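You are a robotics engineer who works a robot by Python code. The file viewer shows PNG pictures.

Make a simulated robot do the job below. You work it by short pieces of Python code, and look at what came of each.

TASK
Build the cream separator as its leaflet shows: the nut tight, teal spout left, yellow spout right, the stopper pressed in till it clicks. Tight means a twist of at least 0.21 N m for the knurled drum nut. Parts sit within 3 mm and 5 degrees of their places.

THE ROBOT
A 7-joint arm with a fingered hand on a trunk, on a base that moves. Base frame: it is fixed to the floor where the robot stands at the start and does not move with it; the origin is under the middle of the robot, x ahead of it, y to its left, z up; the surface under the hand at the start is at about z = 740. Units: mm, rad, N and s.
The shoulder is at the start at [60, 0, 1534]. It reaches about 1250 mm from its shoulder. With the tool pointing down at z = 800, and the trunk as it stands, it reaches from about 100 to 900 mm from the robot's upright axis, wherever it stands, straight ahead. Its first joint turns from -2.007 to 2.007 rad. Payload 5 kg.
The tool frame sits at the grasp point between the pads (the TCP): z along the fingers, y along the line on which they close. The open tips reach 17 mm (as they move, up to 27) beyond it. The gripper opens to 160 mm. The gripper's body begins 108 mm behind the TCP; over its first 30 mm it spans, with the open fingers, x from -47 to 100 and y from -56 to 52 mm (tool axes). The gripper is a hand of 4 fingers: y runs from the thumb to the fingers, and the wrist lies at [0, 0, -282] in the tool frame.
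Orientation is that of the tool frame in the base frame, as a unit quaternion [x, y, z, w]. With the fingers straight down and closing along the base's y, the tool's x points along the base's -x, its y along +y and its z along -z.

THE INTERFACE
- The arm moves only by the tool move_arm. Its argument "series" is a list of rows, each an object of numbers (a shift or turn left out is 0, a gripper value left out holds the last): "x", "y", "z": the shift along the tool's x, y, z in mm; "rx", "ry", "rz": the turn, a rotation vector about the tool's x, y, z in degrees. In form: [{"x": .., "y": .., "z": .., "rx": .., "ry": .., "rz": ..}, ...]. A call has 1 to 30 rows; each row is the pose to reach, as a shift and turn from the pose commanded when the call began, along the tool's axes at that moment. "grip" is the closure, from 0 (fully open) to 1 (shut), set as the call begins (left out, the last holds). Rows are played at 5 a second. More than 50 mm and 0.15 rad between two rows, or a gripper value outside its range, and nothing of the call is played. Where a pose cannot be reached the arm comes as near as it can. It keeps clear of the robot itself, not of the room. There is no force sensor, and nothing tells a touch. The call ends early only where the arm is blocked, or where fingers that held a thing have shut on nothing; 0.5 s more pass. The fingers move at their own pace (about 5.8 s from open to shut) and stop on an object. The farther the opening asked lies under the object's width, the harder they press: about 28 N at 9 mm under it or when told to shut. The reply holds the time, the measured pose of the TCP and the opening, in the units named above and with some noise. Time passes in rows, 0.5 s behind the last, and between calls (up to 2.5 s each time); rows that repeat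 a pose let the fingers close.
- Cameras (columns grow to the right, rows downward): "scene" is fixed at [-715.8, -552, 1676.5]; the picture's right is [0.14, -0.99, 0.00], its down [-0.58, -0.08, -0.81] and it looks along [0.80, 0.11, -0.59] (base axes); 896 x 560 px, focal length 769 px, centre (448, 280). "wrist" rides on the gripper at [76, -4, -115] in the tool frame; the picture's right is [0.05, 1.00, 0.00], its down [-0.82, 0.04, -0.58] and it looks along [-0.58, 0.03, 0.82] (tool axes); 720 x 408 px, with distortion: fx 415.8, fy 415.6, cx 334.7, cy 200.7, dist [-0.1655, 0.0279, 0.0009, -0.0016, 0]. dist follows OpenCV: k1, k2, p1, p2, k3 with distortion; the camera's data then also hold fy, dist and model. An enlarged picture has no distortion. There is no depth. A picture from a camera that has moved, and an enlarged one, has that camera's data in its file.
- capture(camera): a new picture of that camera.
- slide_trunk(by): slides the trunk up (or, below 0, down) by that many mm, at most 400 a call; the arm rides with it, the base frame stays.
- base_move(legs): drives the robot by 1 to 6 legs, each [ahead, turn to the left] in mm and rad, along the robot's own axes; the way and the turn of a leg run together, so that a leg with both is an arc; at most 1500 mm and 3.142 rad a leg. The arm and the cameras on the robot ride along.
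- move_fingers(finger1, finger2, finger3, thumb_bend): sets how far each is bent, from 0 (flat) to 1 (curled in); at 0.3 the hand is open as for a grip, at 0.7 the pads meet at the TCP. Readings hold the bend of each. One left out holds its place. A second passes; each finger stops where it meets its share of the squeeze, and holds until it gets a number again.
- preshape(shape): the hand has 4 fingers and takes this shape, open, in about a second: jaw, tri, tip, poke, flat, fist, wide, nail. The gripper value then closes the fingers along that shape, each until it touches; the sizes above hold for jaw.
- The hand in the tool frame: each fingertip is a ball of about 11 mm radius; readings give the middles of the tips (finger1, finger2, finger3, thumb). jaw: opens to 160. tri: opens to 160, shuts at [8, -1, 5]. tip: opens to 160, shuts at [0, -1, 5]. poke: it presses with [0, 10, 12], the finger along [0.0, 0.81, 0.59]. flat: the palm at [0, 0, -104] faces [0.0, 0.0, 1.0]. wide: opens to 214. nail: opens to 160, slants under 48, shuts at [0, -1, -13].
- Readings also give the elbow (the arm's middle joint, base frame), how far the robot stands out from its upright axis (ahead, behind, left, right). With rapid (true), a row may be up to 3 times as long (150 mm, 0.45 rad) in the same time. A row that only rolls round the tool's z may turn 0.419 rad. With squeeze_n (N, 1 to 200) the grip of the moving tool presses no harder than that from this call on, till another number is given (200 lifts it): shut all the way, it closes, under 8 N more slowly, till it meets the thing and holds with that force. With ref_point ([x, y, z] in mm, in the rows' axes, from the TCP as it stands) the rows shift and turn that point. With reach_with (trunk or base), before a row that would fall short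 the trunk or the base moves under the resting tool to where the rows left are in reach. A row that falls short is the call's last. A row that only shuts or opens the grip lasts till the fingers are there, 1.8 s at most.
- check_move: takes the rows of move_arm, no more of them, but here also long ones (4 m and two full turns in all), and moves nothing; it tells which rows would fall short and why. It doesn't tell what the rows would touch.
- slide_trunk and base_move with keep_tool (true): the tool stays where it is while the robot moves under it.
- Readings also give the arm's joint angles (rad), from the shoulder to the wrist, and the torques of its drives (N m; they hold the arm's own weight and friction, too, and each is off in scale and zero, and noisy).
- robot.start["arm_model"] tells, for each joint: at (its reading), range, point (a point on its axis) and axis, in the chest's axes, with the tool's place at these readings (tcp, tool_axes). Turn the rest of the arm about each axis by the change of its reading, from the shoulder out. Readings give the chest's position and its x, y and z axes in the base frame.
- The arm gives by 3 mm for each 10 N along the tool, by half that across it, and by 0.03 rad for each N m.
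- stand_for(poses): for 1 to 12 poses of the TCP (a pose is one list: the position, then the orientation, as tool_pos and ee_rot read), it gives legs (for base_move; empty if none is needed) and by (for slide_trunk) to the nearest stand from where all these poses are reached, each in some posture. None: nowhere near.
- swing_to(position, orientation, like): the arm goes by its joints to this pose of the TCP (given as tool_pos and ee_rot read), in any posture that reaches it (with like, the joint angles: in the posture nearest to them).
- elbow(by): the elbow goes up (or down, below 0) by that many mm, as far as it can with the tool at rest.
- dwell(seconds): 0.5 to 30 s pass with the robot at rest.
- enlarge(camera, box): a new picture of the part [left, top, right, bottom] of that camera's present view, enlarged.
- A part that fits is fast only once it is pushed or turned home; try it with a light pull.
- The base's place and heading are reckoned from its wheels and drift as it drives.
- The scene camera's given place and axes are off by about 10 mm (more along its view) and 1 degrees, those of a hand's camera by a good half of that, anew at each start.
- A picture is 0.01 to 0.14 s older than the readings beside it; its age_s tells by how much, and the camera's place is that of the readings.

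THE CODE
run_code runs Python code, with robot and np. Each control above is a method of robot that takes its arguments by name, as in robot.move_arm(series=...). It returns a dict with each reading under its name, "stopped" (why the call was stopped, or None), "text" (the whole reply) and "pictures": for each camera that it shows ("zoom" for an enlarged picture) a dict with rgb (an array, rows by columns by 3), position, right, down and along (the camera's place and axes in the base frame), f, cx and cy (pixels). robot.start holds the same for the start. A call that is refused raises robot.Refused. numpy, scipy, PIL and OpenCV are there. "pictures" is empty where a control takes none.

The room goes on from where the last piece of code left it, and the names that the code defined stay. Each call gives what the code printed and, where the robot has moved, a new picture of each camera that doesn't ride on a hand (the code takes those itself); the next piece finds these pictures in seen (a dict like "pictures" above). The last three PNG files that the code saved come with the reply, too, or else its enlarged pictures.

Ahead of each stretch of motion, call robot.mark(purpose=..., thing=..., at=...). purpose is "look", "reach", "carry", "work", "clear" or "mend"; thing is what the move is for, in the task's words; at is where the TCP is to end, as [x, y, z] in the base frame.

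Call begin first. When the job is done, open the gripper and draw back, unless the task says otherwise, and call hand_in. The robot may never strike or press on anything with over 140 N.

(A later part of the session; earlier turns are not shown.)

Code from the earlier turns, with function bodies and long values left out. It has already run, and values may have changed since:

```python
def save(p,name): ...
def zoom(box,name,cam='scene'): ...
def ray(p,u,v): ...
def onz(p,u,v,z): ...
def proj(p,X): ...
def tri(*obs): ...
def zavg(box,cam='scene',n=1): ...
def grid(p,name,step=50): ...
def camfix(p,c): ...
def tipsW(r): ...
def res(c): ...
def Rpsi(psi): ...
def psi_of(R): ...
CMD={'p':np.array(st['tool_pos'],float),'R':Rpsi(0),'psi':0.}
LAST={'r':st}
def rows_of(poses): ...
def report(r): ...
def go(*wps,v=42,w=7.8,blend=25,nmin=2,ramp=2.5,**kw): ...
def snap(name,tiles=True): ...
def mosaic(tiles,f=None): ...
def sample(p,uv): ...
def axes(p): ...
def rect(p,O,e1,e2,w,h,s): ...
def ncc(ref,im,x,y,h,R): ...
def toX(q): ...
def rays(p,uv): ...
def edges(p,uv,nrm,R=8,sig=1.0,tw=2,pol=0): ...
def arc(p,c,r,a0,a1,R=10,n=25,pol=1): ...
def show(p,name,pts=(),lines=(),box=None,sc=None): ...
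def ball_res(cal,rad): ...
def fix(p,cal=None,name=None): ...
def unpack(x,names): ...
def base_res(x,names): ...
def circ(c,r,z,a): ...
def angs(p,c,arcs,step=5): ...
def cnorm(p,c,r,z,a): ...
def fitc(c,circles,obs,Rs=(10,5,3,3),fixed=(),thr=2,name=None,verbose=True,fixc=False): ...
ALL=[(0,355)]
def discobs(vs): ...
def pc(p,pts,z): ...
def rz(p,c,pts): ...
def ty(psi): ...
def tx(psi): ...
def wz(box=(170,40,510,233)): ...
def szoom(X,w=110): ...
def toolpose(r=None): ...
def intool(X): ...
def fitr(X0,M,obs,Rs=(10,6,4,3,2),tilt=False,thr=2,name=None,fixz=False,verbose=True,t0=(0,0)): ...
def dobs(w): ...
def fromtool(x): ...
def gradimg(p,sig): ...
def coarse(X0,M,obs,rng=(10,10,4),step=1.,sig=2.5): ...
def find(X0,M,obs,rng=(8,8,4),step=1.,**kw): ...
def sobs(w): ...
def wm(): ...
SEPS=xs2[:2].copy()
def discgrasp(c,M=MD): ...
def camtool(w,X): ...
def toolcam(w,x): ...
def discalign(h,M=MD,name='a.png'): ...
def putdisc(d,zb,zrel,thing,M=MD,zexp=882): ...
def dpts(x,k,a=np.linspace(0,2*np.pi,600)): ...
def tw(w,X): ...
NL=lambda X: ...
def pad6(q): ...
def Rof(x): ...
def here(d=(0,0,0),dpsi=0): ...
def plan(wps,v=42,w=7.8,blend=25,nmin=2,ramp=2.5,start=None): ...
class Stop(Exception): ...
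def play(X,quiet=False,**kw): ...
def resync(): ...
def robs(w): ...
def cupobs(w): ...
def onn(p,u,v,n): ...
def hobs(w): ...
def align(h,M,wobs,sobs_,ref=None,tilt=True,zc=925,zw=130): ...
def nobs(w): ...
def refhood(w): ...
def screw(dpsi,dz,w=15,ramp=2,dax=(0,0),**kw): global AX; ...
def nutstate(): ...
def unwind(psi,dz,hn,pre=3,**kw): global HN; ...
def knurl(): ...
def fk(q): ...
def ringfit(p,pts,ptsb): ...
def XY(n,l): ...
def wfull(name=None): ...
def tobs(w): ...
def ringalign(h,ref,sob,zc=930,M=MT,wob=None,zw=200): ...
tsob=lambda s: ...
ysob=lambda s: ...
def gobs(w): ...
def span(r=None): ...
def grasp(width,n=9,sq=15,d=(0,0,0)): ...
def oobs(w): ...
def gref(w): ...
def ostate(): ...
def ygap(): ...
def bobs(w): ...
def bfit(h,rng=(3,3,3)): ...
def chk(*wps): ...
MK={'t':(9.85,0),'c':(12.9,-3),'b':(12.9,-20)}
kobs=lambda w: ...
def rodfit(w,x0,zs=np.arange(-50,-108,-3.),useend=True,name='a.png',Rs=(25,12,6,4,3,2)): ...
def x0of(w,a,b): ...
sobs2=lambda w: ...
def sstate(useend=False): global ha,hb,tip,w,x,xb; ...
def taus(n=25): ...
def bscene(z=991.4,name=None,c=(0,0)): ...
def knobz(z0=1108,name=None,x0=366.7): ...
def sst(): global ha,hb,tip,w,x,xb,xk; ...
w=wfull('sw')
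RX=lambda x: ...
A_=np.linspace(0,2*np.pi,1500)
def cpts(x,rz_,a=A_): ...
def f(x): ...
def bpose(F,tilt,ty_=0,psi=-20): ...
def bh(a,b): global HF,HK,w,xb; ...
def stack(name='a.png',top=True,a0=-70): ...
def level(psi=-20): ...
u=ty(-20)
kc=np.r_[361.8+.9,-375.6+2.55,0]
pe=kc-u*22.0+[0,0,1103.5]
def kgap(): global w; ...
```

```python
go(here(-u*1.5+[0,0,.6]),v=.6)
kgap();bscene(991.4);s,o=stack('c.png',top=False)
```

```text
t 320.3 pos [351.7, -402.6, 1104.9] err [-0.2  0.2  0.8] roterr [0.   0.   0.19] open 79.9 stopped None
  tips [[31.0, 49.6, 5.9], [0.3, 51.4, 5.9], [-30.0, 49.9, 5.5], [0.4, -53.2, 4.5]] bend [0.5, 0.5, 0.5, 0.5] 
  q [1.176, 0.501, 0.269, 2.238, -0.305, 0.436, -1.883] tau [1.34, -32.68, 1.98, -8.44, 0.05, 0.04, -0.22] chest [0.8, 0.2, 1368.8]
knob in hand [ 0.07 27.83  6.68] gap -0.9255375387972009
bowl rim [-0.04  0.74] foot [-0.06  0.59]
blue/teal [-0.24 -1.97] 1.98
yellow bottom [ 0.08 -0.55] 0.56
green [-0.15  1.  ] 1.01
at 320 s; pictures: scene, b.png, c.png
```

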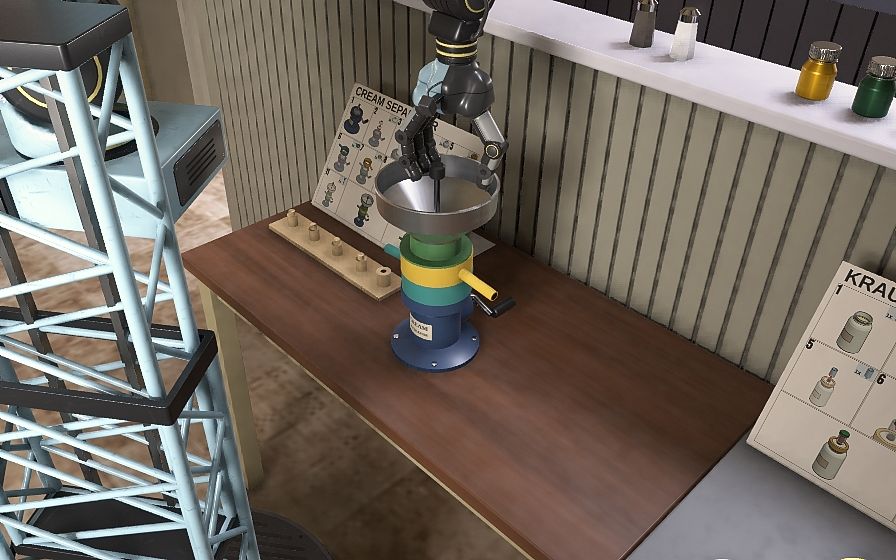

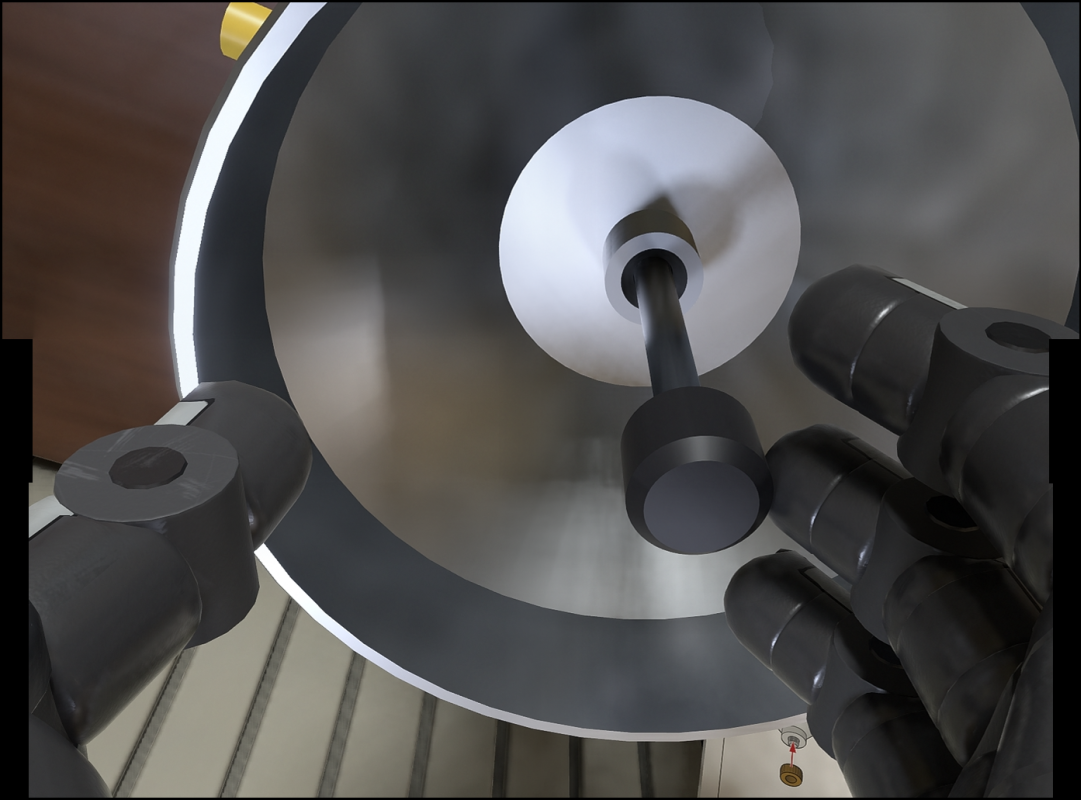

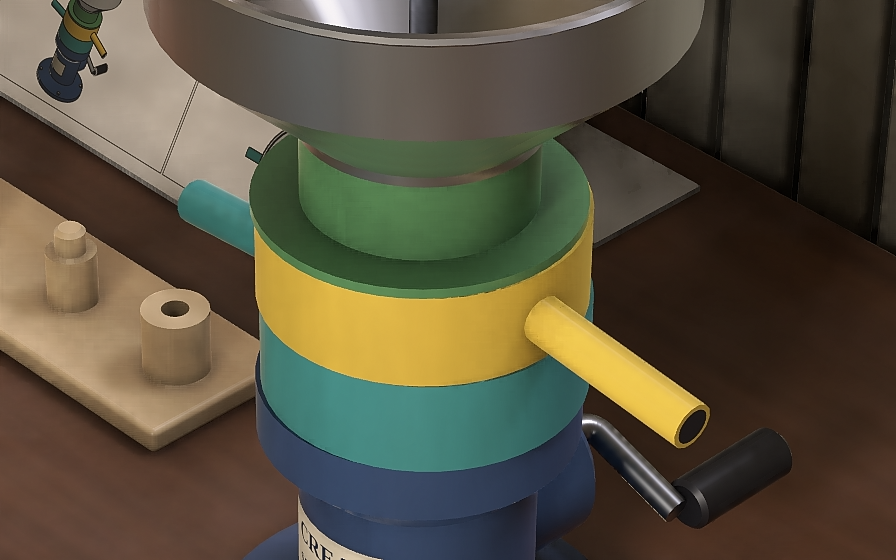

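```python
p0=CMD['p'].copy();pe=p0+[-55,-25,125]
robot.mark(purpose='clear',thing='cream separator',at=pe.round(1).tolist())
play(np.array([(*(p0+u*a_+[0,0,b_]),-20,0,0) for a_,b_ in [(2,0),(6,1),(10,6),(12,17),(11,33),(7,52)]]))
go((*pe,-20,0,0),v=16,ramp=1.5,grip=0)
bscene(991.4);s,o=stack('c.png',top=False);knobz(x0=367.1)
sk=szoom(np.r_[SEPS,950],420);show(sk,'a.png')
sp=szoom(np.r_[SEPS,915],150)
L=[]
for c_,az_,z_ in((o['blue/teal'],53.2,886.5),(o['yellow bottom'],-126.8,924.1)):
    for da in(0,):
        a_=np.radians(az_+da);e_=np.array([np.cos(a_),np.sin(a_),0]);n_=np.cross([0,0,1],e_);C=np.r_[SEPS+c_,z_]+133.5*e_
        L.append(proj(sp,C+8*(np.outer(np.cos(A_[::30]),n_)+np.outer(np.sin(A_[::30]),[0,0,1]))));L.append(proj(sp,np.array([C-11.6*n_,C+11.6*n_])))
show(sp,'b.png',lines=L)
```

```text
t 322.0 pos [356.5, -397.6, 1157.8] err [ 2.2 -1.3  1.7] roterr [-0.13 -0.09  0.19] open 79.8 stopped None
  tips [[31.0, 49.6, 5.9], [-0.1, 49.9, 6.3], [-30.0, 49.9, 5.5], [0.4, -53.2, 4.5]] bend [0.5, 0.5, 0.5, 0.5] 
  q [1.215, 0.4, 0.326, 2.236, -0.246, 0.538, -1.923] tau [0.41, -29.92, 2.32, -10.78, -0.11, 0.28, -0.33] chest [1.0, 0.2, 1368.8]
t 323.8 pos [297.8, -429.0, 1231.1] err [ 0.9 -1.2  2. ] roterr [-0.02 -0.11  0.08] open 160.0 stopped None
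  tips [[30.2, 90.9, 6.5], [-0.1, 91.5, 5.9], [-29.6, 91.0, 5.8], [-0.2, -93.3, 4.9]] bend [0.3, 0.3, 0.3, 0.28] 
  q [1.388, 0.265, 0.361, 2.206, -0.141, 0.689, -2.152] tau [0.27, -25.57, 1.64, -11.7, -0.1, 0.23, -0.28] chest [0.6, 0.4, 1368.8]
bowl rim [-0.02  0.76] foot [-0.07  0.59]
blue/teal [-0.23 -1.96] 1.98
yellow bottom [ 0.08 -0.57] 0.57
green [-0.15  0.99] 1.0
knob top (scene) [ 367.1  -374.28 1108.42]
at 324 s; pictures: scene, c.png, a.png, b.png
```

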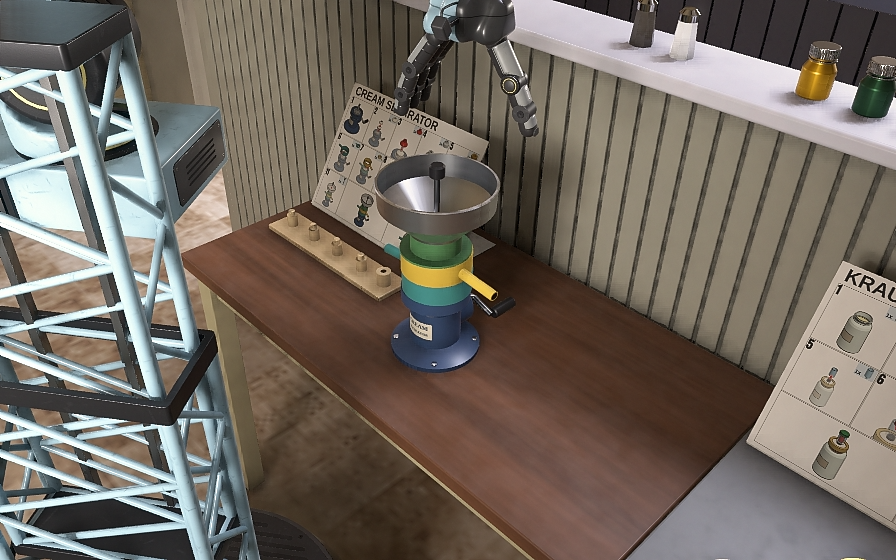

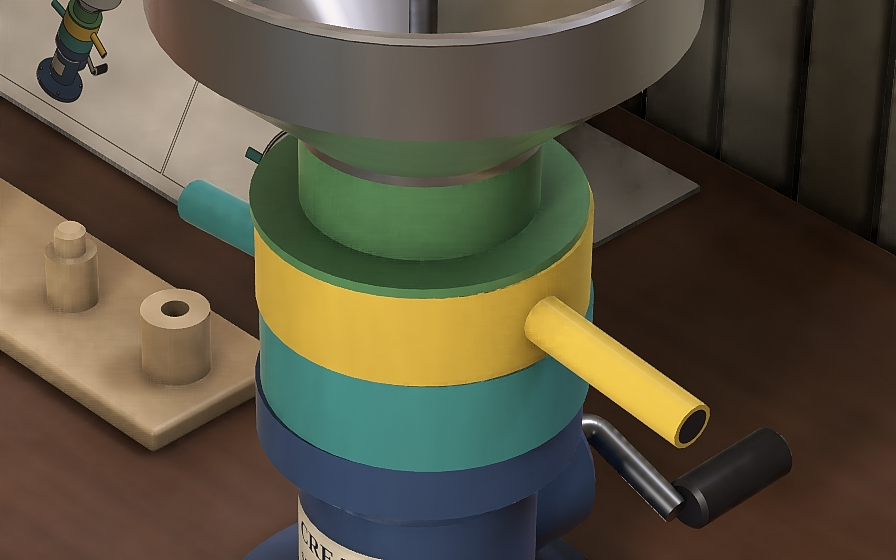

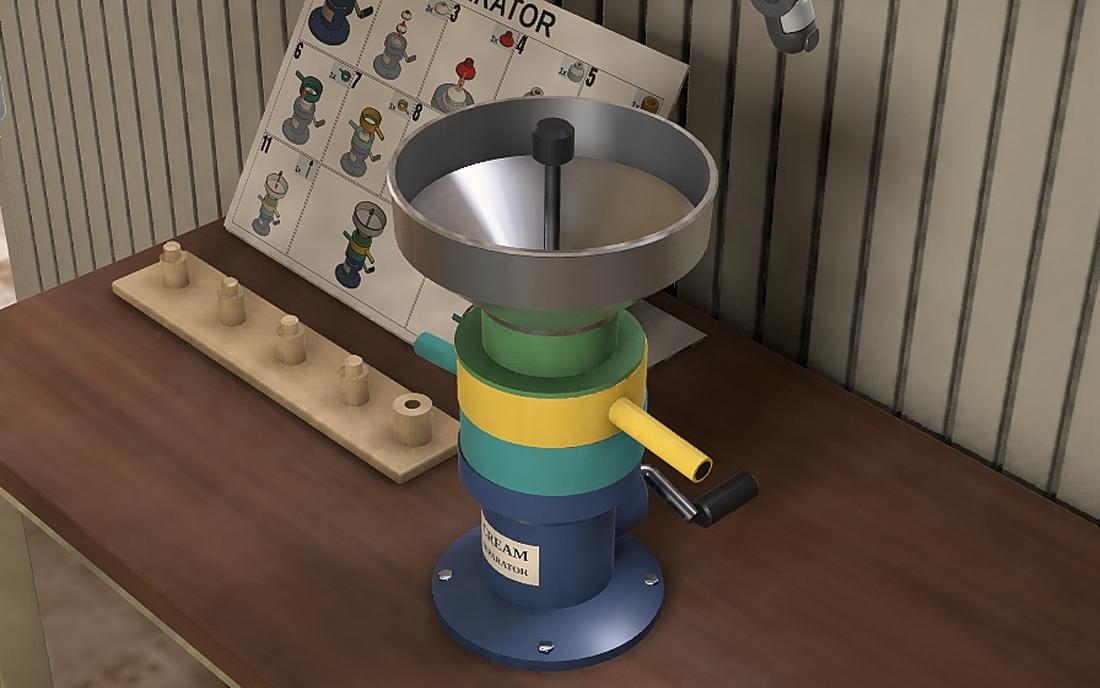

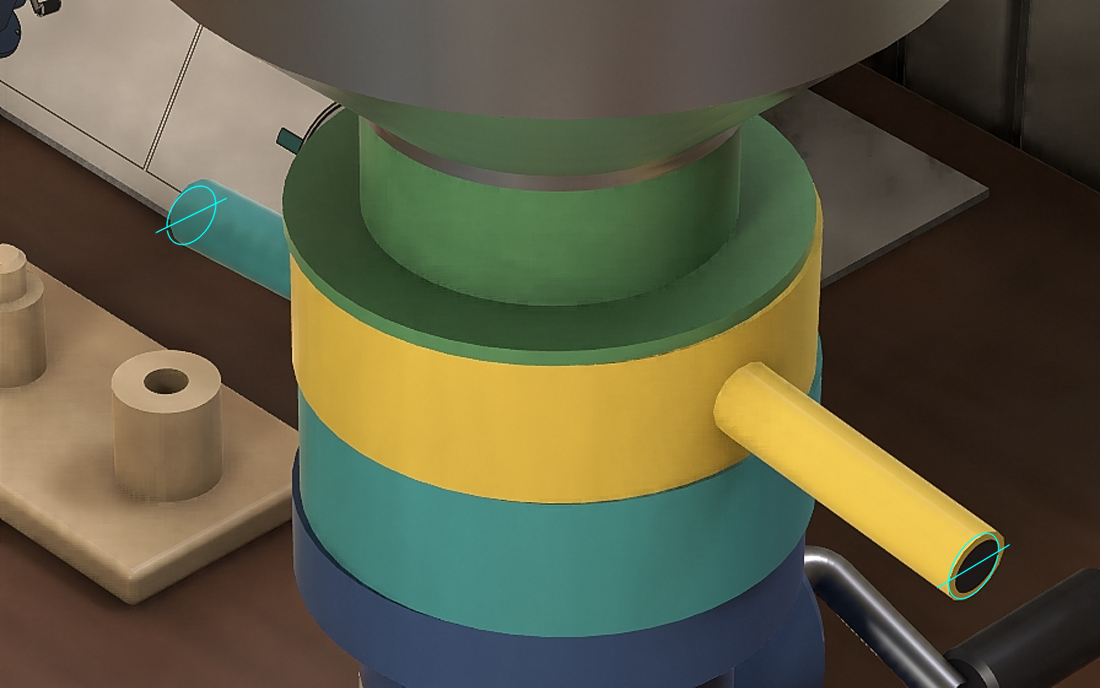

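Request:
hand_in()

```text
Handed in.
```

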